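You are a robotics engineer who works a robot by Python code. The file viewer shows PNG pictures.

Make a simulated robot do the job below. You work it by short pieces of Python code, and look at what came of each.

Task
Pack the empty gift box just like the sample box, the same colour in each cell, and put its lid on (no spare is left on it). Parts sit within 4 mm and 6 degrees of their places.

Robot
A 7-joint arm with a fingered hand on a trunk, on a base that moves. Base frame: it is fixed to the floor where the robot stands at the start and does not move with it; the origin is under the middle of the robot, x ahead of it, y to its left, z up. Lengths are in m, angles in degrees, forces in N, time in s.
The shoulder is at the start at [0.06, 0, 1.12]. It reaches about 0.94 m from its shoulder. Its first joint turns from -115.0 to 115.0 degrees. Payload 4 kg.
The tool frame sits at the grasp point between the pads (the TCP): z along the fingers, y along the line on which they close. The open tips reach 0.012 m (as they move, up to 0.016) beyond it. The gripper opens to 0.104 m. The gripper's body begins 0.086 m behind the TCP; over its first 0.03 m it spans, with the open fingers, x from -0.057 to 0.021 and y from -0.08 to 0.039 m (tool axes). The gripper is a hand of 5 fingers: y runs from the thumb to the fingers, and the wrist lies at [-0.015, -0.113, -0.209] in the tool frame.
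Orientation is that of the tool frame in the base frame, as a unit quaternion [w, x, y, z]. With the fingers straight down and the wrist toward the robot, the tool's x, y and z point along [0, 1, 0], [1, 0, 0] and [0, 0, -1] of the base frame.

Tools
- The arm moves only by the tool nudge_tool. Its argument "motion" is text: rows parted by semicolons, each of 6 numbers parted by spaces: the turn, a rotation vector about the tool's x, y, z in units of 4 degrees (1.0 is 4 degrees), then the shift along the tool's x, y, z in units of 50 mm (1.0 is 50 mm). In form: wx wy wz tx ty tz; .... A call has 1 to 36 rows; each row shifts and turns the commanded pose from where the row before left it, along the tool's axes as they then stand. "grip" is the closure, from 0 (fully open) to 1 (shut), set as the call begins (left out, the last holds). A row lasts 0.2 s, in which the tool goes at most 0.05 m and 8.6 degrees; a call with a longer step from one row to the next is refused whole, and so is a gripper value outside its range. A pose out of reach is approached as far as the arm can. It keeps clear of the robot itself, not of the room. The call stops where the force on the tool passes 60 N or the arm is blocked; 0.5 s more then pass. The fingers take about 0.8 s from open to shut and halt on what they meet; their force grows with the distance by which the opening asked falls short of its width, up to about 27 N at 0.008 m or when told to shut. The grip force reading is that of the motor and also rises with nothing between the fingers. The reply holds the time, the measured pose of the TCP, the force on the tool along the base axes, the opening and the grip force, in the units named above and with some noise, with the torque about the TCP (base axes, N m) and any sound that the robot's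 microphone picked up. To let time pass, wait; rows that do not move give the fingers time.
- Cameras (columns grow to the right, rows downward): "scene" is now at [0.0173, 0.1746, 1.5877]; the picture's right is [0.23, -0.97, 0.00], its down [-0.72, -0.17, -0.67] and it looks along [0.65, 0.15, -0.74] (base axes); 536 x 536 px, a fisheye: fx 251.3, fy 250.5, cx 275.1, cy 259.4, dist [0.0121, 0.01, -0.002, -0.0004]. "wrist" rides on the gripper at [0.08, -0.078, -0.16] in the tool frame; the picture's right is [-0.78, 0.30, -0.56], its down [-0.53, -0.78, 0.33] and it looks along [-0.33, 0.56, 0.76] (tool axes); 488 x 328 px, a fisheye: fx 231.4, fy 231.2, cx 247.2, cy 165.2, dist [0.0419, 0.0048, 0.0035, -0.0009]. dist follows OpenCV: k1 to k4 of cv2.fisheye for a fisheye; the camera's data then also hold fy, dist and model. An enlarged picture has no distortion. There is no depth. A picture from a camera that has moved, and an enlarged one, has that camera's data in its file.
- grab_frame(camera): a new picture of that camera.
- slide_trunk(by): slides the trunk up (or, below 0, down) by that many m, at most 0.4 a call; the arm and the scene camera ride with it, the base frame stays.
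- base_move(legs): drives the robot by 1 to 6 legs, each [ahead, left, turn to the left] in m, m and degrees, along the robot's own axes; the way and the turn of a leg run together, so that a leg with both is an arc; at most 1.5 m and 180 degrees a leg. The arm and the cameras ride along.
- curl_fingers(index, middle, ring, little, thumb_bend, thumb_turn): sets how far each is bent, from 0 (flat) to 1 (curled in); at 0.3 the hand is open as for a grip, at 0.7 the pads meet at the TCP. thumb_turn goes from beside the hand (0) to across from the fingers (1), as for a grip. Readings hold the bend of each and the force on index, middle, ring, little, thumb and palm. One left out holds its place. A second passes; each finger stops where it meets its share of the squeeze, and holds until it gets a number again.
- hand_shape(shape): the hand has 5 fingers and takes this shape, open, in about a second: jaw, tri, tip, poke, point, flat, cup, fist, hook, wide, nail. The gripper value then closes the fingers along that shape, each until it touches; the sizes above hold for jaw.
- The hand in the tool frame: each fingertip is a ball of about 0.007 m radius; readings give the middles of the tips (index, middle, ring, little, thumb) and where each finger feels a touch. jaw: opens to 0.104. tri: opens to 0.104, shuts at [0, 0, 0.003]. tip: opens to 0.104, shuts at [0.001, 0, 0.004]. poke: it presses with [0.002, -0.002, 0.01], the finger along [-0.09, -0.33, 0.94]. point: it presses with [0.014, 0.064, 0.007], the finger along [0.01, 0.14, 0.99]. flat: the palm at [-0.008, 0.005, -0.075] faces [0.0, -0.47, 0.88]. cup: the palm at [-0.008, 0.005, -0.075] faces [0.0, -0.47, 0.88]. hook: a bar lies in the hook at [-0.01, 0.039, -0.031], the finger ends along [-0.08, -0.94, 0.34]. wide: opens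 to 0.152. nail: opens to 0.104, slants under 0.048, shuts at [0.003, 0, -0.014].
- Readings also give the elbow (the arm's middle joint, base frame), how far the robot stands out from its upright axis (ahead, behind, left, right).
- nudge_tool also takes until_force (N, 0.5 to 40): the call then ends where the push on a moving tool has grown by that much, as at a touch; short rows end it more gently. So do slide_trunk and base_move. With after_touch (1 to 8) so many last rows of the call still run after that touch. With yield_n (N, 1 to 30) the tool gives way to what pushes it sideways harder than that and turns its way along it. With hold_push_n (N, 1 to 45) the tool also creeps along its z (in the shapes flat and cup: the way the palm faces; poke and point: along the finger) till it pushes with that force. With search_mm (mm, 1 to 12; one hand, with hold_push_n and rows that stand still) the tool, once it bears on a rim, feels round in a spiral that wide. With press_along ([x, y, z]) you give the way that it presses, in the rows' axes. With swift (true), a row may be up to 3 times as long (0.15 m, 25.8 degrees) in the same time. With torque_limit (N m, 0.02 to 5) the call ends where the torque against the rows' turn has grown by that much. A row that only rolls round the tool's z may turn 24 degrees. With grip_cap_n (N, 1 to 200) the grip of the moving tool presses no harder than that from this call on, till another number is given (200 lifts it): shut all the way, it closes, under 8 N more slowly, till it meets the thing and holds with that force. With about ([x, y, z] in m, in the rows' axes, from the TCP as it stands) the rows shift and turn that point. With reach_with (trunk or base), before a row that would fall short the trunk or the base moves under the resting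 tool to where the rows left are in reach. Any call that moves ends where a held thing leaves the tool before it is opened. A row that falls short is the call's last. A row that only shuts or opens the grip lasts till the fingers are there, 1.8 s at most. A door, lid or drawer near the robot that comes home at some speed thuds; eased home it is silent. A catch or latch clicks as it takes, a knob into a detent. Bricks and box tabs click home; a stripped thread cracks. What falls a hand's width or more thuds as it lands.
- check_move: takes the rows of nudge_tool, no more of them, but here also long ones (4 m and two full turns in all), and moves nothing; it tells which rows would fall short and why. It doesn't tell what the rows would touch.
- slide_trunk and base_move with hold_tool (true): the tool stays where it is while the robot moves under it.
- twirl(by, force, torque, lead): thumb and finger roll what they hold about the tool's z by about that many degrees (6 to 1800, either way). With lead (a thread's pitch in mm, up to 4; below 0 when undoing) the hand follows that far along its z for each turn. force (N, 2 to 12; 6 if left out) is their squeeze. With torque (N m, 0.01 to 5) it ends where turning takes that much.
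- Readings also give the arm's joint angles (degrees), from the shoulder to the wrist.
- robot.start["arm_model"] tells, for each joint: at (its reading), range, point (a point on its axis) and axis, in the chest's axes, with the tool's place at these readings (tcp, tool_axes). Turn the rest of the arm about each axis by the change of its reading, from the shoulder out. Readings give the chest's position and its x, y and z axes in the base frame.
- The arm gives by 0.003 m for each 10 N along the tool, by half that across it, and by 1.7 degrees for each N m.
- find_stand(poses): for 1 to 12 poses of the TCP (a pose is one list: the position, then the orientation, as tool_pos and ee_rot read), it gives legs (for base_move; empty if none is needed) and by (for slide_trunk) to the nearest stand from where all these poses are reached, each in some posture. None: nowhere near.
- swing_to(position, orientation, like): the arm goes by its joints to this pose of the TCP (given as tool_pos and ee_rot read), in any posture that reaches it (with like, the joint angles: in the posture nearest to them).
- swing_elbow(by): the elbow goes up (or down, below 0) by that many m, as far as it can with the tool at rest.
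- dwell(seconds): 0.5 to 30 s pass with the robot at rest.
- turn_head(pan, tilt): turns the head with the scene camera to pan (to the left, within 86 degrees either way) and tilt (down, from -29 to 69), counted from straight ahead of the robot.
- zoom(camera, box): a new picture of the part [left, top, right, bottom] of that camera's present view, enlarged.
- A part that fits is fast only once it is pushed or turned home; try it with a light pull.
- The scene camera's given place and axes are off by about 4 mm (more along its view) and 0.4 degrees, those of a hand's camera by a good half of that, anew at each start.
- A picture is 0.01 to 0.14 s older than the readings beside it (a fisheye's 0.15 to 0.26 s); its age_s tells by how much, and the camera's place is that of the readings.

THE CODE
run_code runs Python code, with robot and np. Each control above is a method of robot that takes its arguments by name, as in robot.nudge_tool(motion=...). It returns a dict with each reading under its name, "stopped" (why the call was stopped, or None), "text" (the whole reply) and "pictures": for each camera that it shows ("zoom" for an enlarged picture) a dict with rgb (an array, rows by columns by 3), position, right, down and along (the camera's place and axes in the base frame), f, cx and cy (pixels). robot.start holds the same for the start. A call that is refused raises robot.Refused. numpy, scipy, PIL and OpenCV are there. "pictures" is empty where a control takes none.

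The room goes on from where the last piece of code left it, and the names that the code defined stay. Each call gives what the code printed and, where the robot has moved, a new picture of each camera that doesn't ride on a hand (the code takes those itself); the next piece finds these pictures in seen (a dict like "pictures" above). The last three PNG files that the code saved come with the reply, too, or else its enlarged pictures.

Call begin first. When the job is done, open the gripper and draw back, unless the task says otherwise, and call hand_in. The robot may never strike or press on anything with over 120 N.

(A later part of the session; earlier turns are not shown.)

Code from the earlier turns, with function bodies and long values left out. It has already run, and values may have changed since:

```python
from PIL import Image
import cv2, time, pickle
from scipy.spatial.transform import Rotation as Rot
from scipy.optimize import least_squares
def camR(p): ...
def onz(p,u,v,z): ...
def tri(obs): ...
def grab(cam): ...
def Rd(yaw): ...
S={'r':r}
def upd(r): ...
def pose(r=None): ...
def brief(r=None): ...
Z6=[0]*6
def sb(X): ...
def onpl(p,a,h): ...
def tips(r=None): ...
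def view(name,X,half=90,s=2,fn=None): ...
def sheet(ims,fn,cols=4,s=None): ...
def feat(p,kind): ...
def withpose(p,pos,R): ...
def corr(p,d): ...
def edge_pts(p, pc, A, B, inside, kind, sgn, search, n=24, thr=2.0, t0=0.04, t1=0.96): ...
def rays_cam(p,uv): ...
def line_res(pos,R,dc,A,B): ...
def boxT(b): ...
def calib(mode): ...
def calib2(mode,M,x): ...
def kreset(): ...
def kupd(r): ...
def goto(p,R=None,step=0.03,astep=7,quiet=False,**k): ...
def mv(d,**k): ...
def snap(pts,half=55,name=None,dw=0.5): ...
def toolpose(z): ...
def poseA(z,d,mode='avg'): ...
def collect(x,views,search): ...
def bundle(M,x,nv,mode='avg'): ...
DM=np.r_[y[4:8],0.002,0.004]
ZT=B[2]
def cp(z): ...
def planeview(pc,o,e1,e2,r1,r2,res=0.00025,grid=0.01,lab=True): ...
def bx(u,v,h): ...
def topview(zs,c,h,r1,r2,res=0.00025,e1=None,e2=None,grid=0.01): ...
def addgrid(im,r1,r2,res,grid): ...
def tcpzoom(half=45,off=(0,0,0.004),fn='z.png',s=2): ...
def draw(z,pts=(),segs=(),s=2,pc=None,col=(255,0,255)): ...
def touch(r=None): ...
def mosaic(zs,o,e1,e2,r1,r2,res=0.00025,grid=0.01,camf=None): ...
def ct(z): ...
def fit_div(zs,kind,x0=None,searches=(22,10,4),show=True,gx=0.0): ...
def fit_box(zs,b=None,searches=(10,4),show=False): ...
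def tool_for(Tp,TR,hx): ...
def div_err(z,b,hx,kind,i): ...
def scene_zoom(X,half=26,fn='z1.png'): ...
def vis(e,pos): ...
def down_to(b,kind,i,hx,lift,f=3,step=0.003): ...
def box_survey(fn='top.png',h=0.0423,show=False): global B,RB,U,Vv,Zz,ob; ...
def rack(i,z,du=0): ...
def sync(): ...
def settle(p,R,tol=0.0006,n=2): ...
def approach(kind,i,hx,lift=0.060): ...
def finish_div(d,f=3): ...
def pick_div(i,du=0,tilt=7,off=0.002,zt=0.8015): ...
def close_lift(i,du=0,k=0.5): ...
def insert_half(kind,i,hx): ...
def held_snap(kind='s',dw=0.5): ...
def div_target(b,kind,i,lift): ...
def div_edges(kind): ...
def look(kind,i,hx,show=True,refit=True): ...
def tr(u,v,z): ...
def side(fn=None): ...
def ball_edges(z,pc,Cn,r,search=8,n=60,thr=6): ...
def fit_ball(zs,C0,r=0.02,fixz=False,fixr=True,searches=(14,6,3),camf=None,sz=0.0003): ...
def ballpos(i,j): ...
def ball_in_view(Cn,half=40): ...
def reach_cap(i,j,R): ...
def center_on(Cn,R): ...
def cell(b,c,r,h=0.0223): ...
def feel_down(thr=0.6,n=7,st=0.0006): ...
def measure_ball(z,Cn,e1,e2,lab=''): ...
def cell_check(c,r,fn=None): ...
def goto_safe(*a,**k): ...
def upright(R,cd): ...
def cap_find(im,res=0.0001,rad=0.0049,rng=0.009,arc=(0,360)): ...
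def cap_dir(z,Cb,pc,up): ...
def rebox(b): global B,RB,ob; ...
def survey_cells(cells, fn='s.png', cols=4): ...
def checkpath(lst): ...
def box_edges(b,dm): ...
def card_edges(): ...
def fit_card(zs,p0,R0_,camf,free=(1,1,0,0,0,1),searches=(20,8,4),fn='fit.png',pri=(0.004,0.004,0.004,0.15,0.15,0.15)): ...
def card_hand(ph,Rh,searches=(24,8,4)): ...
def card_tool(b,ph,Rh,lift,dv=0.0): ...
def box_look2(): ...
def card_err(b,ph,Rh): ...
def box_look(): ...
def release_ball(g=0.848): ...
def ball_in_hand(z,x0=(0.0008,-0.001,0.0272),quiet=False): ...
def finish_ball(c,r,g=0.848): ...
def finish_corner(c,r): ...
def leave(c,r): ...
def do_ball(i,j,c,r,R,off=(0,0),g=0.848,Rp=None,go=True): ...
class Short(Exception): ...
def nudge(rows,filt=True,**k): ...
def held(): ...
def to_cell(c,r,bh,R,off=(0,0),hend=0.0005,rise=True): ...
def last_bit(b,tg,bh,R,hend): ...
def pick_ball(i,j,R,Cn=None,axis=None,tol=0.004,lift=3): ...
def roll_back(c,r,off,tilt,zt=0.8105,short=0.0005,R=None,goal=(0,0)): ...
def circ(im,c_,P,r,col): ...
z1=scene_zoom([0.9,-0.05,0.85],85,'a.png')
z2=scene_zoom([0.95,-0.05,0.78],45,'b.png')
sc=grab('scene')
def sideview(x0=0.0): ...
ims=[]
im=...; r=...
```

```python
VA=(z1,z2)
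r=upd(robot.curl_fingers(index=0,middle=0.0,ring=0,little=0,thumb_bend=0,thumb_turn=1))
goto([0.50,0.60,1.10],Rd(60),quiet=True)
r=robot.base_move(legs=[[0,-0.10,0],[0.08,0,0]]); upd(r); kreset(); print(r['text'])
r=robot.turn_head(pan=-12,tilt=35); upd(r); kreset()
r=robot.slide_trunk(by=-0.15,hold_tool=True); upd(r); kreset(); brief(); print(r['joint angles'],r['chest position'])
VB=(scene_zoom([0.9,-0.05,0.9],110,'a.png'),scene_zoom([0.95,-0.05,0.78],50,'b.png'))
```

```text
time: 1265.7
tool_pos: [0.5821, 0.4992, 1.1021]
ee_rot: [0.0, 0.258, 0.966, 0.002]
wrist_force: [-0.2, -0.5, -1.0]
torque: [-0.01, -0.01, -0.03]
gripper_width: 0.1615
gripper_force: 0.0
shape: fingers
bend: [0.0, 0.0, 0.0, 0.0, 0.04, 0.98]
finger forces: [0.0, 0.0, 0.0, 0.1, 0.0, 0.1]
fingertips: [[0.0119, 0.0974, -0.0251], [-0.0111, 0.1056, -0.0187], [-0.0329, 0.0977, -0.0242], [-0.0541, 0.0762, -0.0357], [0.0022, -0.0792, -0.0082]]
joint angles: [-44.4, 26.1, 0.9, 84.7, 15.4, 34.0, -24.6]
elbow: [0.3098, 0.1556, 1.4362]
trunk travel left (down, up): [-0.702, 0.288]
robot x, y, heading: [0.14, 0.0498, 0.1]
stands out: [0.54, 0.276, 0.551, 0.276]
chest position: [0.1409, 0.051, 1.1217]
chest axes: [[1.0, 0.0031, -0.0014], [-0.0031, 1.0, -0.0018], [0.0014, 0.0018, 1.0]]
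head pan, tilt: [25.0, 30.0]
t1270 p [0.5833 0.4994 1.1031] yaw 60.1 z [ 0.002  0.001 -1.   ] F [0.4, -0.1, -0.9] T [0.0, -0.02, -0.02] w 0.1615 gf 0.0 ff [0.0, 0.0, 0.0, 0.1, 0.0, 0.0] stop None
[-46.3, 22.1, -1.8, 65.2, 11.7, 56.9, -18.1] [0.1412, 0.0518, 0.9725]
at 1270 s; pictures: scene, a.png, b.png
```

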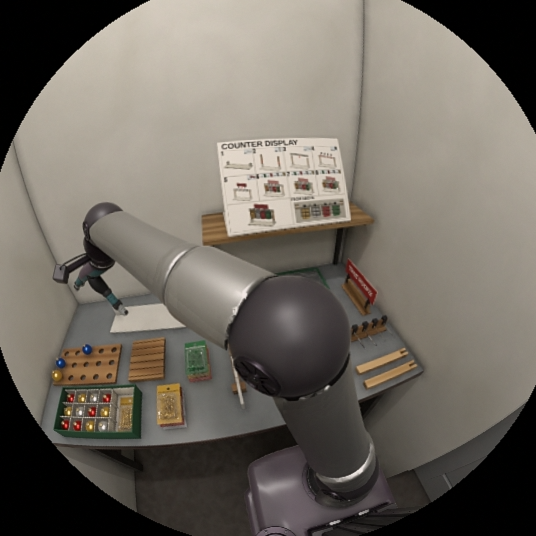

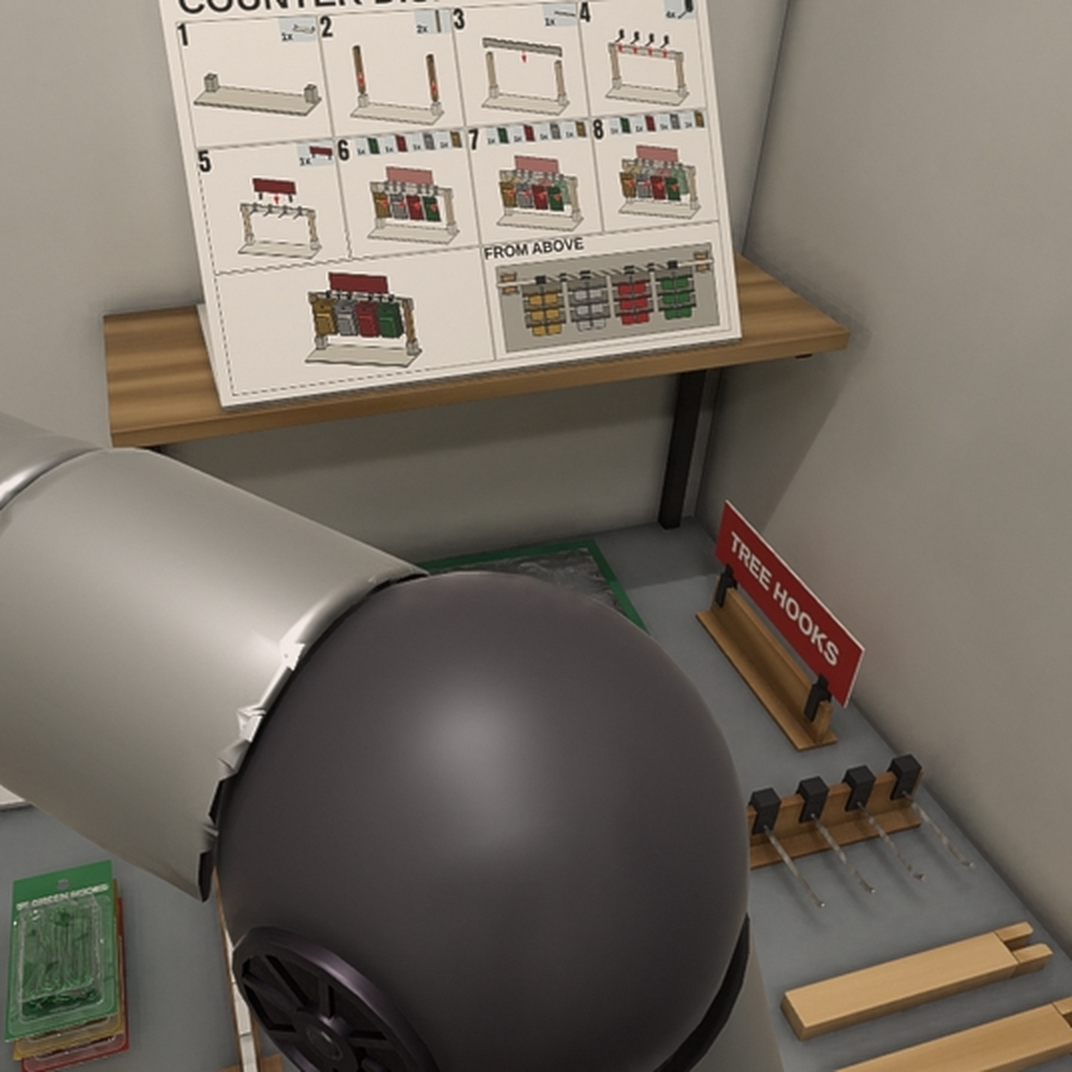

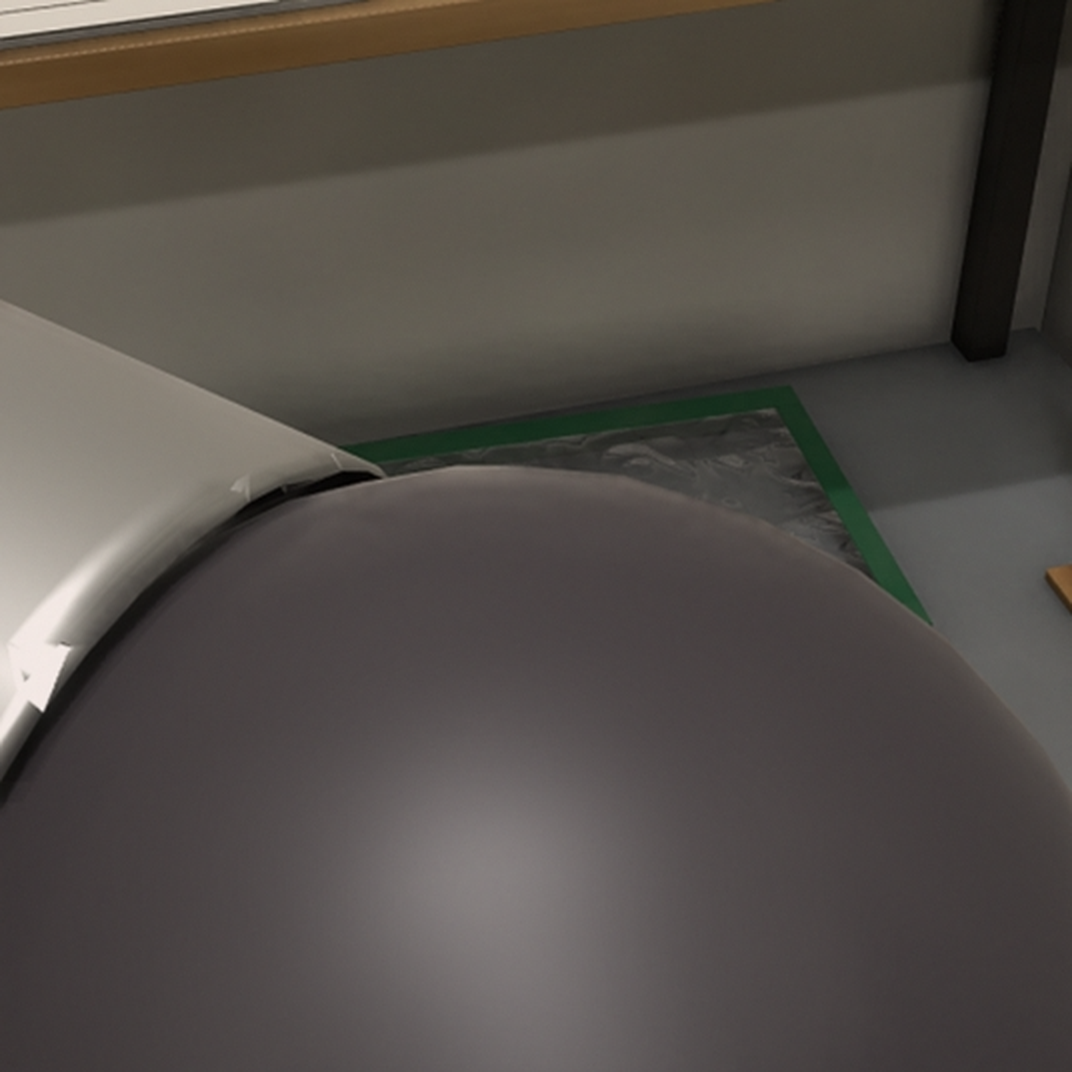

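```python
def P2(u,v): return (u/2-0.25,v/2-0.25)
A=VA[0]; Bq=VB[0]
for nm,a,b in [('shelf FL top',(86,430),(111,434)),('shelf FL bot',(91,448),(114,449)),('shelf FR top',(915,234),(849,332)),('shelf FR bot',(913,251),(846,347)),('shelf BL',(29,270),(104,316)),('poster BL',(213,383),(222,405)),('poster BR',(795,250),(741,338)),('lid FR',(631,483),(594,540)),('sign top back',(786,429),(726,502)),('sign top front',(949,593),(863,652))]:
    print(nm,tri([(A,*P2(*a)),(Bq,*P2(*b))]) if True else '')
for nm,a in [('BL',(173,513)),('BR',(781,370)),('FR',(938,590)),('FL',(276,765))]:
    print(nm,onz(VA[1],*P2(*a),ZT+0.022))
print('FL bottom',onz(VA[1],*P2(283,801),ZT),'FR bottom',onz(VA[1],*P2(934,628),ZT), 'back edge',onz(VA[1],*P2(0,562),ZT),onz(VA[1],*P2(1008,288),ZT))
```

```text
shelf FL top (array([0.8253, 0.2679, 1.0833]), [array([-0.6,  1.4]), array([ 0.6, -1.1])])
shelf FL bot (array([0.8192, 0.2673, 1.0742]), [array([-0.5,  1.2]), array([ 0.5, -1. ])])
shelf FR top (array([ 0.8749, -0.3362,  1.0799]), [array([-1.4,  0.2]), array([ 1.3, -0.1])])
shelf FR bot (array([ 0.8724, -0.3354,  1.0673]), [array([-1.5,  0.2]), array([ 1.4, -0.2])])
shelf BL (array([1.0301, 0.2803, 1.0828]), [array([-0.8,  1.4]), array([ 0.7, -1.1])])
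poster BL (array([0.8333, 0.1887, 1.0935]), [array([-0.9,  1.5]), array([ 0.8, -1.2])])
poster BR (array([ 0.8812, -0.2405,  1.0809]), [array([-1.3,  0.5]), array([ 1.2, -0.3])])
lid FR (array([ 0.9992, -0.184 ,  0.7935]), [array([-0.8,  0.8]), array([ 0.7, -0.7])])
sign top back (array([ 0.9316, -0.2903,  0.8741]), [array([-1.4,  0.7]), array([ 1.3, -0.5])])
sign top front (array([ 0.7756, -0.3663,  0.7991]), [array([-1.3,  0.1]), array([ 1.2, -0. ])])
BL [1.0107 0.0924 0.7834]
BR [ 1.0137 -0.1916  0.7834]
FR [ 0.8571 -0.1933  0.7834]
FL [0.8531 0.0927 0.7834]
FL bottom [0.8542 0.0907 0.7614] FR bottom [ 0.8574 -0.1939  0.7614] back edge [1.0296 0.1656 0.7614] [ 1.0605 -0.333   0.7614]
at 1270 s; pictures: none, as the robot has not moved
```

```python
checkpath([([0.66,0.25,1.02],Rd(10)),([0.68,0.10,1.0],Rd(5)),([0.68,-0.10,1.0],Rd(20))])
goto([0.66,0.25,1.02],Rd(10)); print(S['r']['joint angles']); snap([]); W1=S['w']
goto([0.68,0.08,1.0],Rd(10)); print(S['r']['joint angles']); snap([]); W2=S['w']
goto([0.68,-0.10,1.0],Rd(20)); print(S['r']['joint angles'],S['r']['elbow']); snap([]); W3=S['w']
sheet([W1['rgb'],W2['rgb'],W3['rgb']],'a.png',cols=2,s=1.6)
```

```text
9 every row is in reach
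fingertips at the last pose, as now bent (base frame): [[0.765, -0.056, 1.022], [0.781, -0.074, 1.016], [0.781, -0.098, 1.021], [0.768, -0.125, 1.033], [0.603, -0.125, 1.006]]
t1273 p [0.6575 0.2502 1.0178] yaw 10.1 z [-0.007  0.001 -1.   ] F [0.4, -0.1, -0.4] T [-0.01, 0.0, -0.02] w 0.1615 gf 0.2 ff [0.1, 0.1, 0.0, 0.0, 0.0, 0.0] stop None
[-42.0, 8.2, -18.9, 97.1, -9.0, 39.7, 19.4]
t1275 p [0.6782 0.0783 0.9977] yaw 10.1 z [-0.     0.003 -1.   ] F [-0.1, -0.3, -0.2] T [0.01, 0.01, 0.01] w 0.1615 gf 0.1 ff [0.0, 0.1, 0.0, 0.0, 0.1, 0.0] stop None
[-20.1, 6.7, -23.0, 102.5, 16.9, 35.9, -22.4]
t1277 p [ 0.6815 -0.1025  1.    ] yaw 19.8 z [-0.003 -0.    -1.   ] F [0.0, 0.4, -0.5] T [0.0, 0.01, 0.0] w 0.1615 gf 0.0 ff [0.1, 0.0, 0.0, 0.0, 0.0, 0.0] stop None
[4.9, 17.4, -29.4, 90.9, 45.0, 56.5, -70.9] [0.3062, 0.0411, 1.3082]
at 1278 s; pictures: scene, a.png
```

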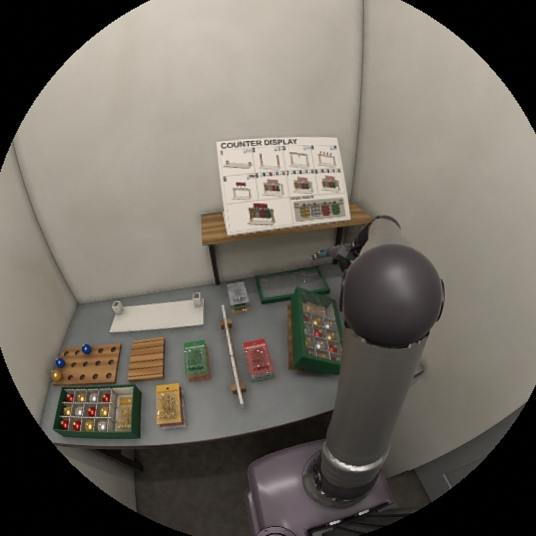

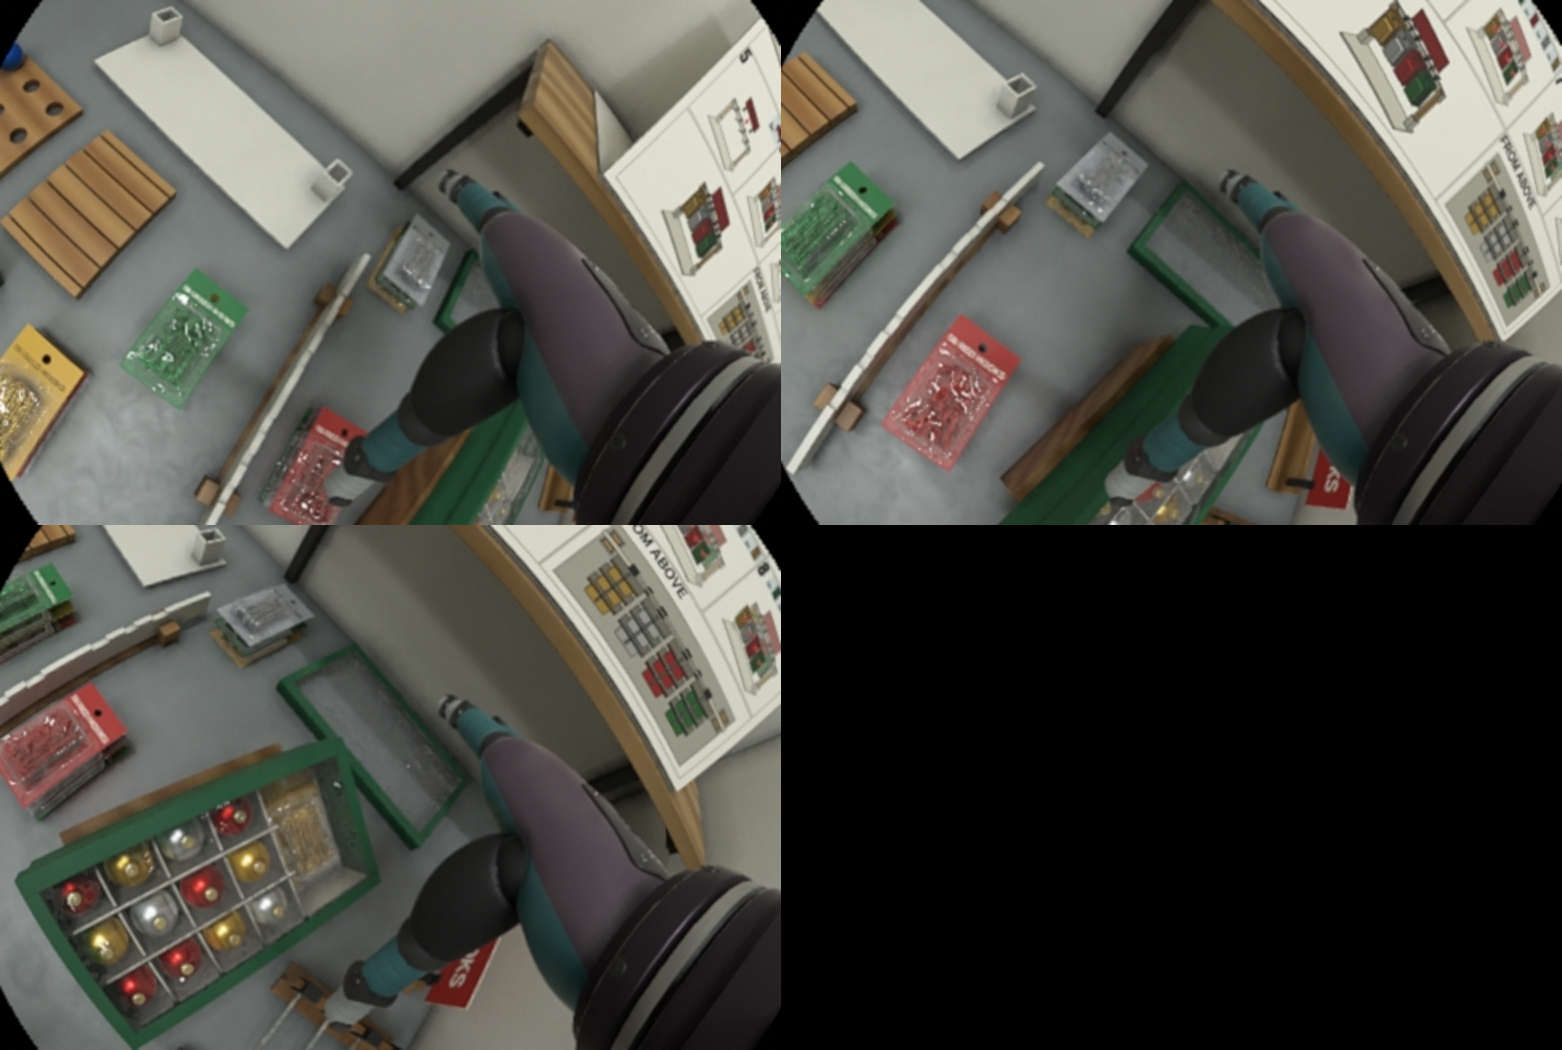

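```python
LZ3=snap([[0.93,0.04,0.78],[0.93,-0.14,0.78]],42); SZ3=snap([[0.80,-0.06,0.87],[0.85,0.2,0.8]],50,dw=0)
goto([0.70,-0.03,0.97],Rd(15)); print(S['r']['joint angles'])
LZ4=snap([[0.93,0.04,0.78],[0.93,-0.12,0.78]],45); SZ4=snap([[0.80,-0.04,0.87],[0.85,0.2,0.8]],50,dw=0)
sheet([z['rgb'] for z in LZ3+SZ3+LZ4+SZ4],'a.png',cols=4,s=1)
print(DM)
```

```text
t1280 p [ 0.6992 -0.0293  0.971 ] yaw 15.0 z [-0.002  0.001 -1.   ] F [-0.4, -0.9, -0.1] T [0.0, 0.03, 0.03] w 0.1615 gf 0.0 ff [0.0, 0.0, 0.0, 0.1, 0.0, 0.0] stop None
[-5.0, 15.7, -27.0, 97.7, 41.3, 43.1, -58.5]
[0.2798 0.1538 0.0566 0.0023 0.002  0.004 ]
at 1280 s; pictures: scene, a.png
```

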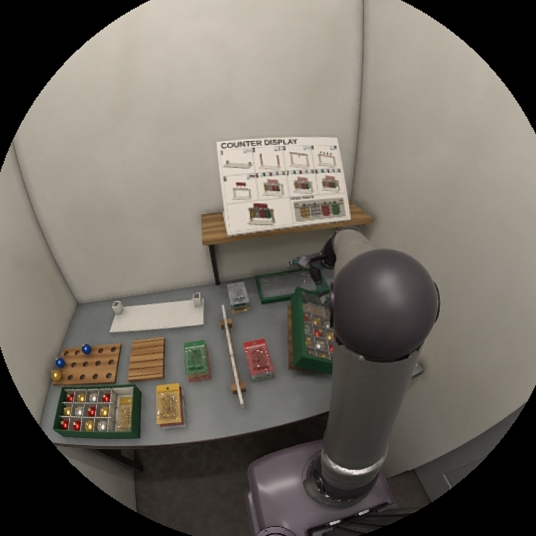

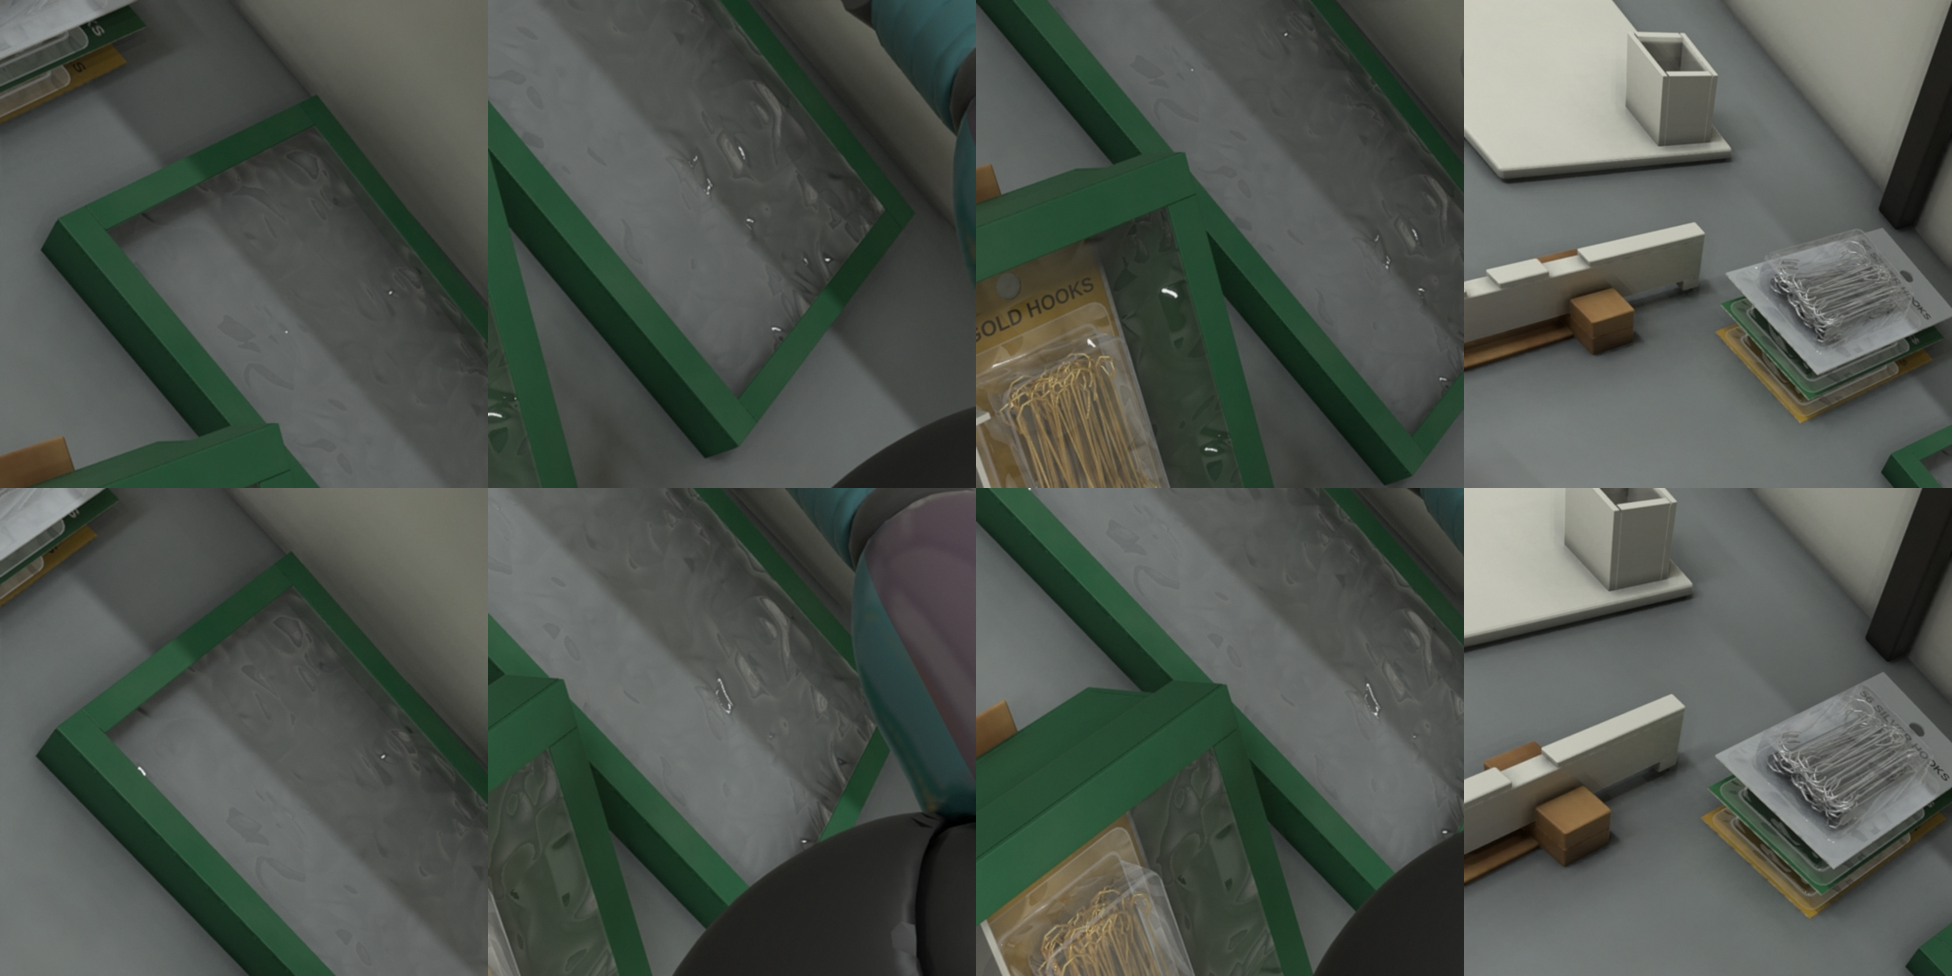

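```python
def lid_edges(o,Rl,dm,pos):
    L,Wd,H,bo,hw=dm; f=lambda *x:o+Rl@np.array(x); E={}; c=Rl.T@(pos-o)
    for s in(1,-1):
        for nm,ax,half,oth in(('l',1,Wd/2,L/2),('s',0,L/2,Wd/2)):
            def seg(d,h,m=0):
                a=[0,0,h];b=[0,0,h]; a[ax]=b[ax]=s*d; a[1-ax]=-(oth-m); b[1-ax]=oth-m; return f(*a),f(*b)
            out=s*c[ax]-half; n=s*Rl[:,ax]
            if out<-0.003 or out>0.04: E['t%s%d'%(nm,s)]=(*seg(half,H),-n,'green',1)
            if out>0.01: E['b%s%d'%(nm,s)]=(*seg(half,0),Rl[:,2],'green',1)
            E['w%s%d'%(nm,s)]=(*seg(half-bo,H if out>-bo else H-hw,bo),n,'green',1)
    return E
def fit_lid(zs,o,Rl,dm,searches=(12,6,3),camf=None,sig=(0.01,0.01,0.001,0.003,0.003,0.05),dsig=1e-6,show=None,skip=(),quiet=False):
    camf=camf or cp; x=np.r_[np.zeros(6),dm]; x0=x.copy()
    T=lambda x:(o+x[:3],Rot.from_rotvec(x[3:6]).as_matrix()@Rl,x[6:])
    for se in searches:
        M=[]
        for z in zs:
            pc=camf(z)
            for k,e in lid_edges(*T(x),pc['position']).items():
                if k in skip: continue
                uv=edge_pts(z,pc,*e,se,n=60,thr=2.0)
                if len(uv)>3: M.append((z,k,rays_cam(z,uv),uv,pc['position'],camR(pc)))
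        def res(x):
            e=[]; cache={}
            for z,k,dc,uv,pos,R in M:
                if id(z) not in cache: cache[id(z)]=lid_edges(*T(x),pos)
                E=cache[id(z)]; e.append(line_res(pos,R,dc,E[k][0],E[k][1]) if k in E else np.zeros(len(dc)))
            e=np.concatenate(e); e=np.sign(e)*np.sqrt(0.5*np.log1p(e*e/0.5))
            return np.r_[e,x[:6]/np.array(sig),(x[6:]-x0[6:])/dsig]
        s=least_squares(res,x,x_scale=0.001); x=s.x
    if not quiet: print('lid d',(x[:3]*1000).round(2),'rot',np.degrees(x[3:6]).round(2),'dm',(x[6:]*1000).round(2),'med',np.median(abs(s.fun)).round(2),'n',len(s.fun),sorted(set(m[1] for m in M)))
    if show:
        ims=[]
        for z in zs:
            pc=camf(z); im=draw(z,[],[(e[0],e[1]) for e in lid_edges(*T(x),pc['position']).values()],s=1.4,pc=pc)
            for m in M:
                if m[0] is z:
                    for u in m[3]: cv2.circle(im,(int((u[0]+.5)*1.4),int((u[1]+.5)*1.4)),1,(255,255,0),-1)
            ims.append(im)
        sheet(ims,show,cols=2 if len(ims)<5 else 3)
    return T(x)
Rz=lambda d:Rot.from_euler('z',d,degrees=True).as_matrix()
RL0=Rz(1.0)@np.array([[0,1,0],[-1,0,0],[0,0,1.]])
g=lambda z,u,v:(cp(z),u,v)
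cs=[onz(cp(LZ3[0]),62,217,ZT+0.021),onz(cp(LZ3[0]),318,96,ZT+0.021),onz(cp(LZ3[1]),914-488,212,ZT+0.021),onz(cp(LZ3[1]),740-488,446,ZT+0.021)]
print(np.round(cs,4)); o0=np.mean(cs,0); o0[2]=ZT
oL,RL,DL=fit_lid(LZ3+LZ4,o0,RL0,[0.286,0.160,0.021,0.013,0.0005],dsig=0.003,show='a.png')
print(oL,np.degrees(np.arctan2(RL[1,1],RL[0,1])))
print('sample corner',tri([g(SZ3[0],1185-976,153),g(SZ4[0],1226-976,685-488)]))
print('sample box corner',tri([g(SZ3[0],1080-976,168),g(SZ4[0],1089-976,688-488)]))
print('silver corner',tri([g(SZ3[1],1727-1464,271),g(SZ4[1],1716-1464,756-488)]),tri([g(SZ3[1],1884-1464,228),g(SZ4[1],1884-1464,673-488)]))
print('rail end',tri([g(SZ3[1],1704-1464,233),g(SZ4[1],1685-1464,708-488)]))
print('socket',tri([g(SZ3[1],1666-1464,76),g(SZ4[1],1619-1464,511-488)]))
print('leg',onz(cp(SZ3[1]),1905-1464,229,ZT),onz(cp(SZ3[1]),1881-1464,211,ZT))
```

```text
[[ 0.8644  0.0954  0.7824]
 [ 1.0224  0.0959  0.7824]
 [ 1.024  -0.1877  0.7824]
 [ 0.8652 -0.19    0.7824]]
lid d [-4.5   0.33  2.2 ] rot [-0.05 -0.19 -0.58] dm [281.66 154.82  24.09  11.48   1.28] med 0.29 n 885 ['bl-1', 'tl-1', 'tl1', 'ts-1', 'ts1', 'wl-1', 'wl1', 'ws-1', 'ws1']
[ 0.9395 -0.0462  0.7636] 0.41516953021607733
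sample corner (array([ 0.7941, -0.0239,  0.8929]), [array([ 0.6, -0.5]), array([-0.6,  0.6])])
sample box corner (array([ 0.7961, -0.002 ,  0.8386]), [array([-0.7,  0.5]), array([ 0.7, -0.6])])
silver corner (array([0.8287, 0.2066, 0.8182]), [array([-0.8,  0.5]), array([ 0.9, -0.7])]) (array([0.9525, 0.2173, 0.8124]), [array([-0.2,  0.2]), array([ 0.2, -0.2])])
rail end (array([0.836 , 0.2325, 0.8153]), [array([ 0.1, -0.1]), array([-0.2,  0.1])])
socket (array([0.8787, 0.3196, 0.8242]), [array([ 0.3, -0.3]), array([-0.4,  0.4])])
leg [1.0248 0.2523 0.7614] [1.0162 0.2699 0.7614]
at 1280 s; pictures: a.png
```

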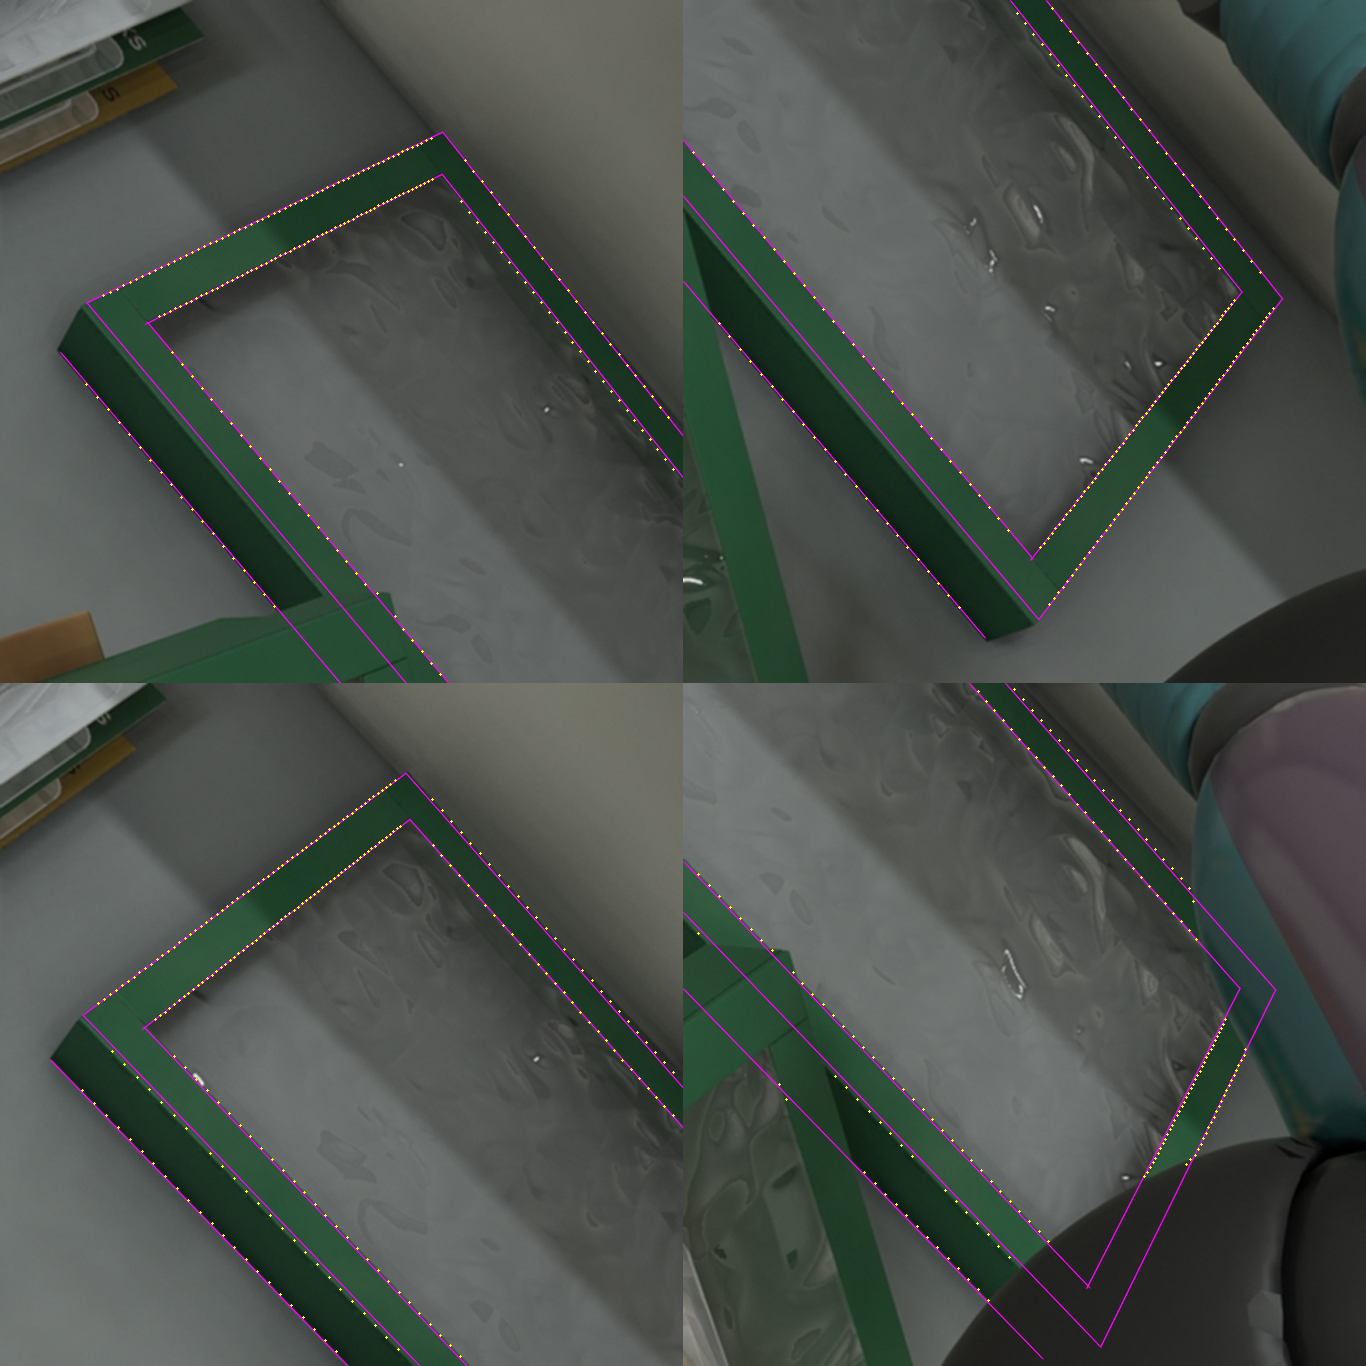

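```python
for zs in (LZ3,LZ4):
    o1,R1,D1=fit_lid(zs,o0+[-0.001,0,0],Rz(-0.5)@RL0,[0.2855,0.159,0.022,0.013,0.001],dsig=0.003,sig=(0.01,0.01,1e-6,1e-5,1e-5,0.05),searches=(14,8,3),show='a.png' if zs is LZ3 else None)
    print(o1,np.degrees(np.arctan2(R1[1,1],R1[0,1])))
    if zs is LZ3: oL,RL,DL=o1,R1,D1
```

```text
lid d [-2.21  0.33 -0.  ] rot [ 0.    0.   -0.05] dm [282.15 155.04  25.19  10.75   3.01] med 0.08 n 459 ['bl-1', 'tl1', 'ts-1', 'ts1', 'wl-1', 'wl1', 'ws-1', 'ws1']
[ 0.9408 -0.0462  0.7614] 0.45247430446458
lid d [ 0.2  -0.98 -0.  ] rot [-0.   -0.    0.03] dm [285.75 158.22  23.    11.64   2.14] med 0.16 n 431 ['bl-1', 'tl-1', 'tl1', 'ts-1', 'ts1', 'wl-1', 'wl1', 'ws-1', 'ws1']
[ 0.9432 -0.0475  0.7614] 0.5324698695565108
at 1280 s; pictures: a.png
```

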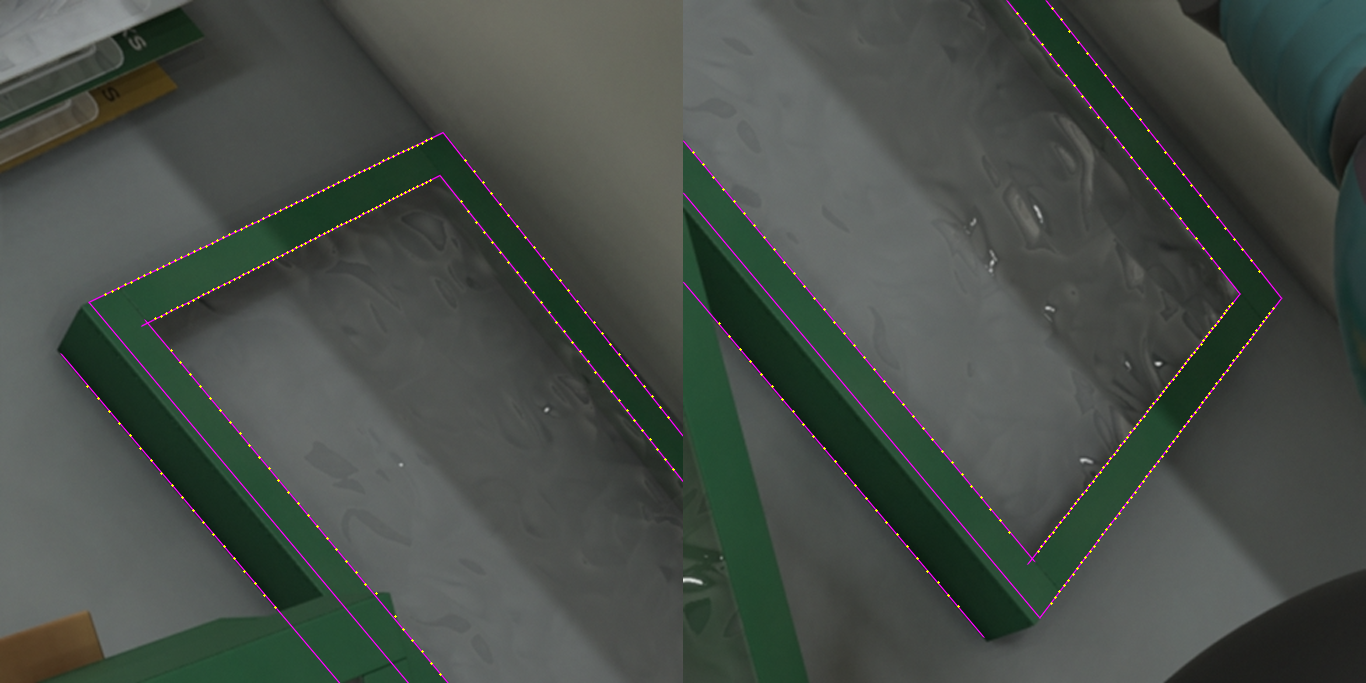

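```python
def lid_edges(o,Rl,dm,pos):
    L,Wd,H,bo,hw=dm; f=lambda *x:o+Rl@np.array(x); E={}; c=Rl.T@(pos-o)
    for s in(1,-1):
        for nm,ax,half,oth in(('l',1,Wd/2,L/2),('s',0,L/2,Wd/2)):
            def seg(d,h,m=0):
                a=[0,0,h];b=[0,0,h]; a[ax]=b[ax]=s*d; a[1-ax]=-(oth-m); b[1-ax]=oth-m; return f(*a),f(*b)
            out=s*c[ax]-half; n=s*Rl[:,ax]
            if out<-0.003: E['t%s%d'%(nm,s)]=(*seg(half,H),-n,'green',1)
            if out>0.04: E['t%s%d'%(nm,s)]=(*seg(half,H),-n,'lum',1)
            if out>0.01: E['b%s%d'%(nm,s)]=(*seg(half,0),Rl[:,2],'red',-1)
            E['w%s%d'%(nm,s)]=(*seg(half-bo,H if out>-bo else H-hw,bo),n,'green',1)
    return E
for zs in (LZ4,LZ3):
    o1,R1,D1=fit_lid(zs,o0+[-0.001,0,0],Rz(-0.5)@RL0,[0.2855,0.159,0.022,0.012,0.002],dsig=0.003,sig=(0.01,0.01,1e-6,1e-5,1e-5,0.05),searches=(10,6,3),show='a.png' if zs is LZ3 else None)
    print(o1,np.degrees(np.arctan2(R1[1,1],R1[0,1])))
oL,RL,DL=o1,R1,D1
```

```text
lid d [ 0.07 -0.98  0.  ] rot [-0.   -0.    0.03] dm [285.75 158.41  23.03  11.66   2.12] med 0.17 n 435 ['bl-1', 'tl-1', 'tl1', 'ts-1', 'ts1', 'wl-1', 'wl1', 'ws-1', 'ws1']
[ 0.9431 -0.0475  0.7614] 0.5333541327098282
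lid d [-0.17  0.33 -0.  ] rot [ 0.    0.   -0.04] dm [284.92 159.6   21.49  10.82   3.08] med 0.08 n 449 ['bl-1', 'tl-1', 'tl1', 'ts-1', 'ts1', 'wl1', 'ws-1', 'ws1']
[ 0.9428 -0.0462  0.7614] 0.4624821579760901
at 1280 s; pictures: a.png
```

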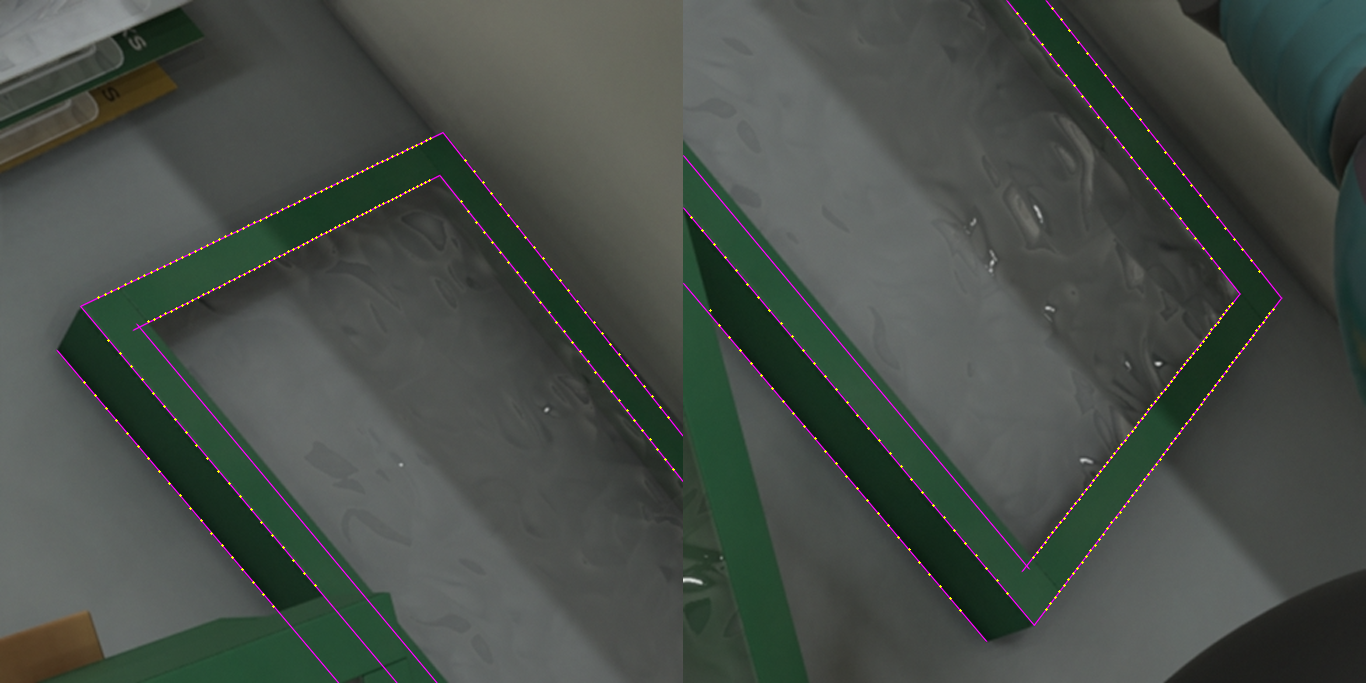

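```python
print('back edge',onz(cp(LZ3[0]),240,3,ZT),onz(cp(LZ3[0]),300,76,ZT),onz(cp(LZ4[0]),232,0,ZT),onz(cp(SZ3[1]),1760-1464,60,ZT),onz(cp(SZ3[1]),1870-1464,180,ZT))
zz=snap([[1.05,0.12,0.77],[0.86,0.05,1.07],[0.88,-0.25,1.07]],40,dw=0)
# shelf front edge from three wrist frames
ims=[]
for w in (W1,W2,W3,S['w']):
    segs=[(np.array([0.831,0.268,z_]),np.array([0.873,-0.336,z_])) for z_ in (1.0814,1.0634)]+[(np.array([1.035,0.268,ZT]),np.array([1.075,-0.336,ZT]))]
    ims.append(draw(w,[],segs,s=1.8))
sheet(ims,'a.png',cols=2); sheet([z['rgb'] for z in zz],'b.png',cols=3)
```

```text
back edge [1.0439 0.1593 0.7614] [1.0455 0.1162 0.7614] [1.0464 0.1382 0.7614] [1.0147 0.3997 0.7614] [1.028  0.2957 0.7614]
at 1280 s; pictures: a.png, b.png
```

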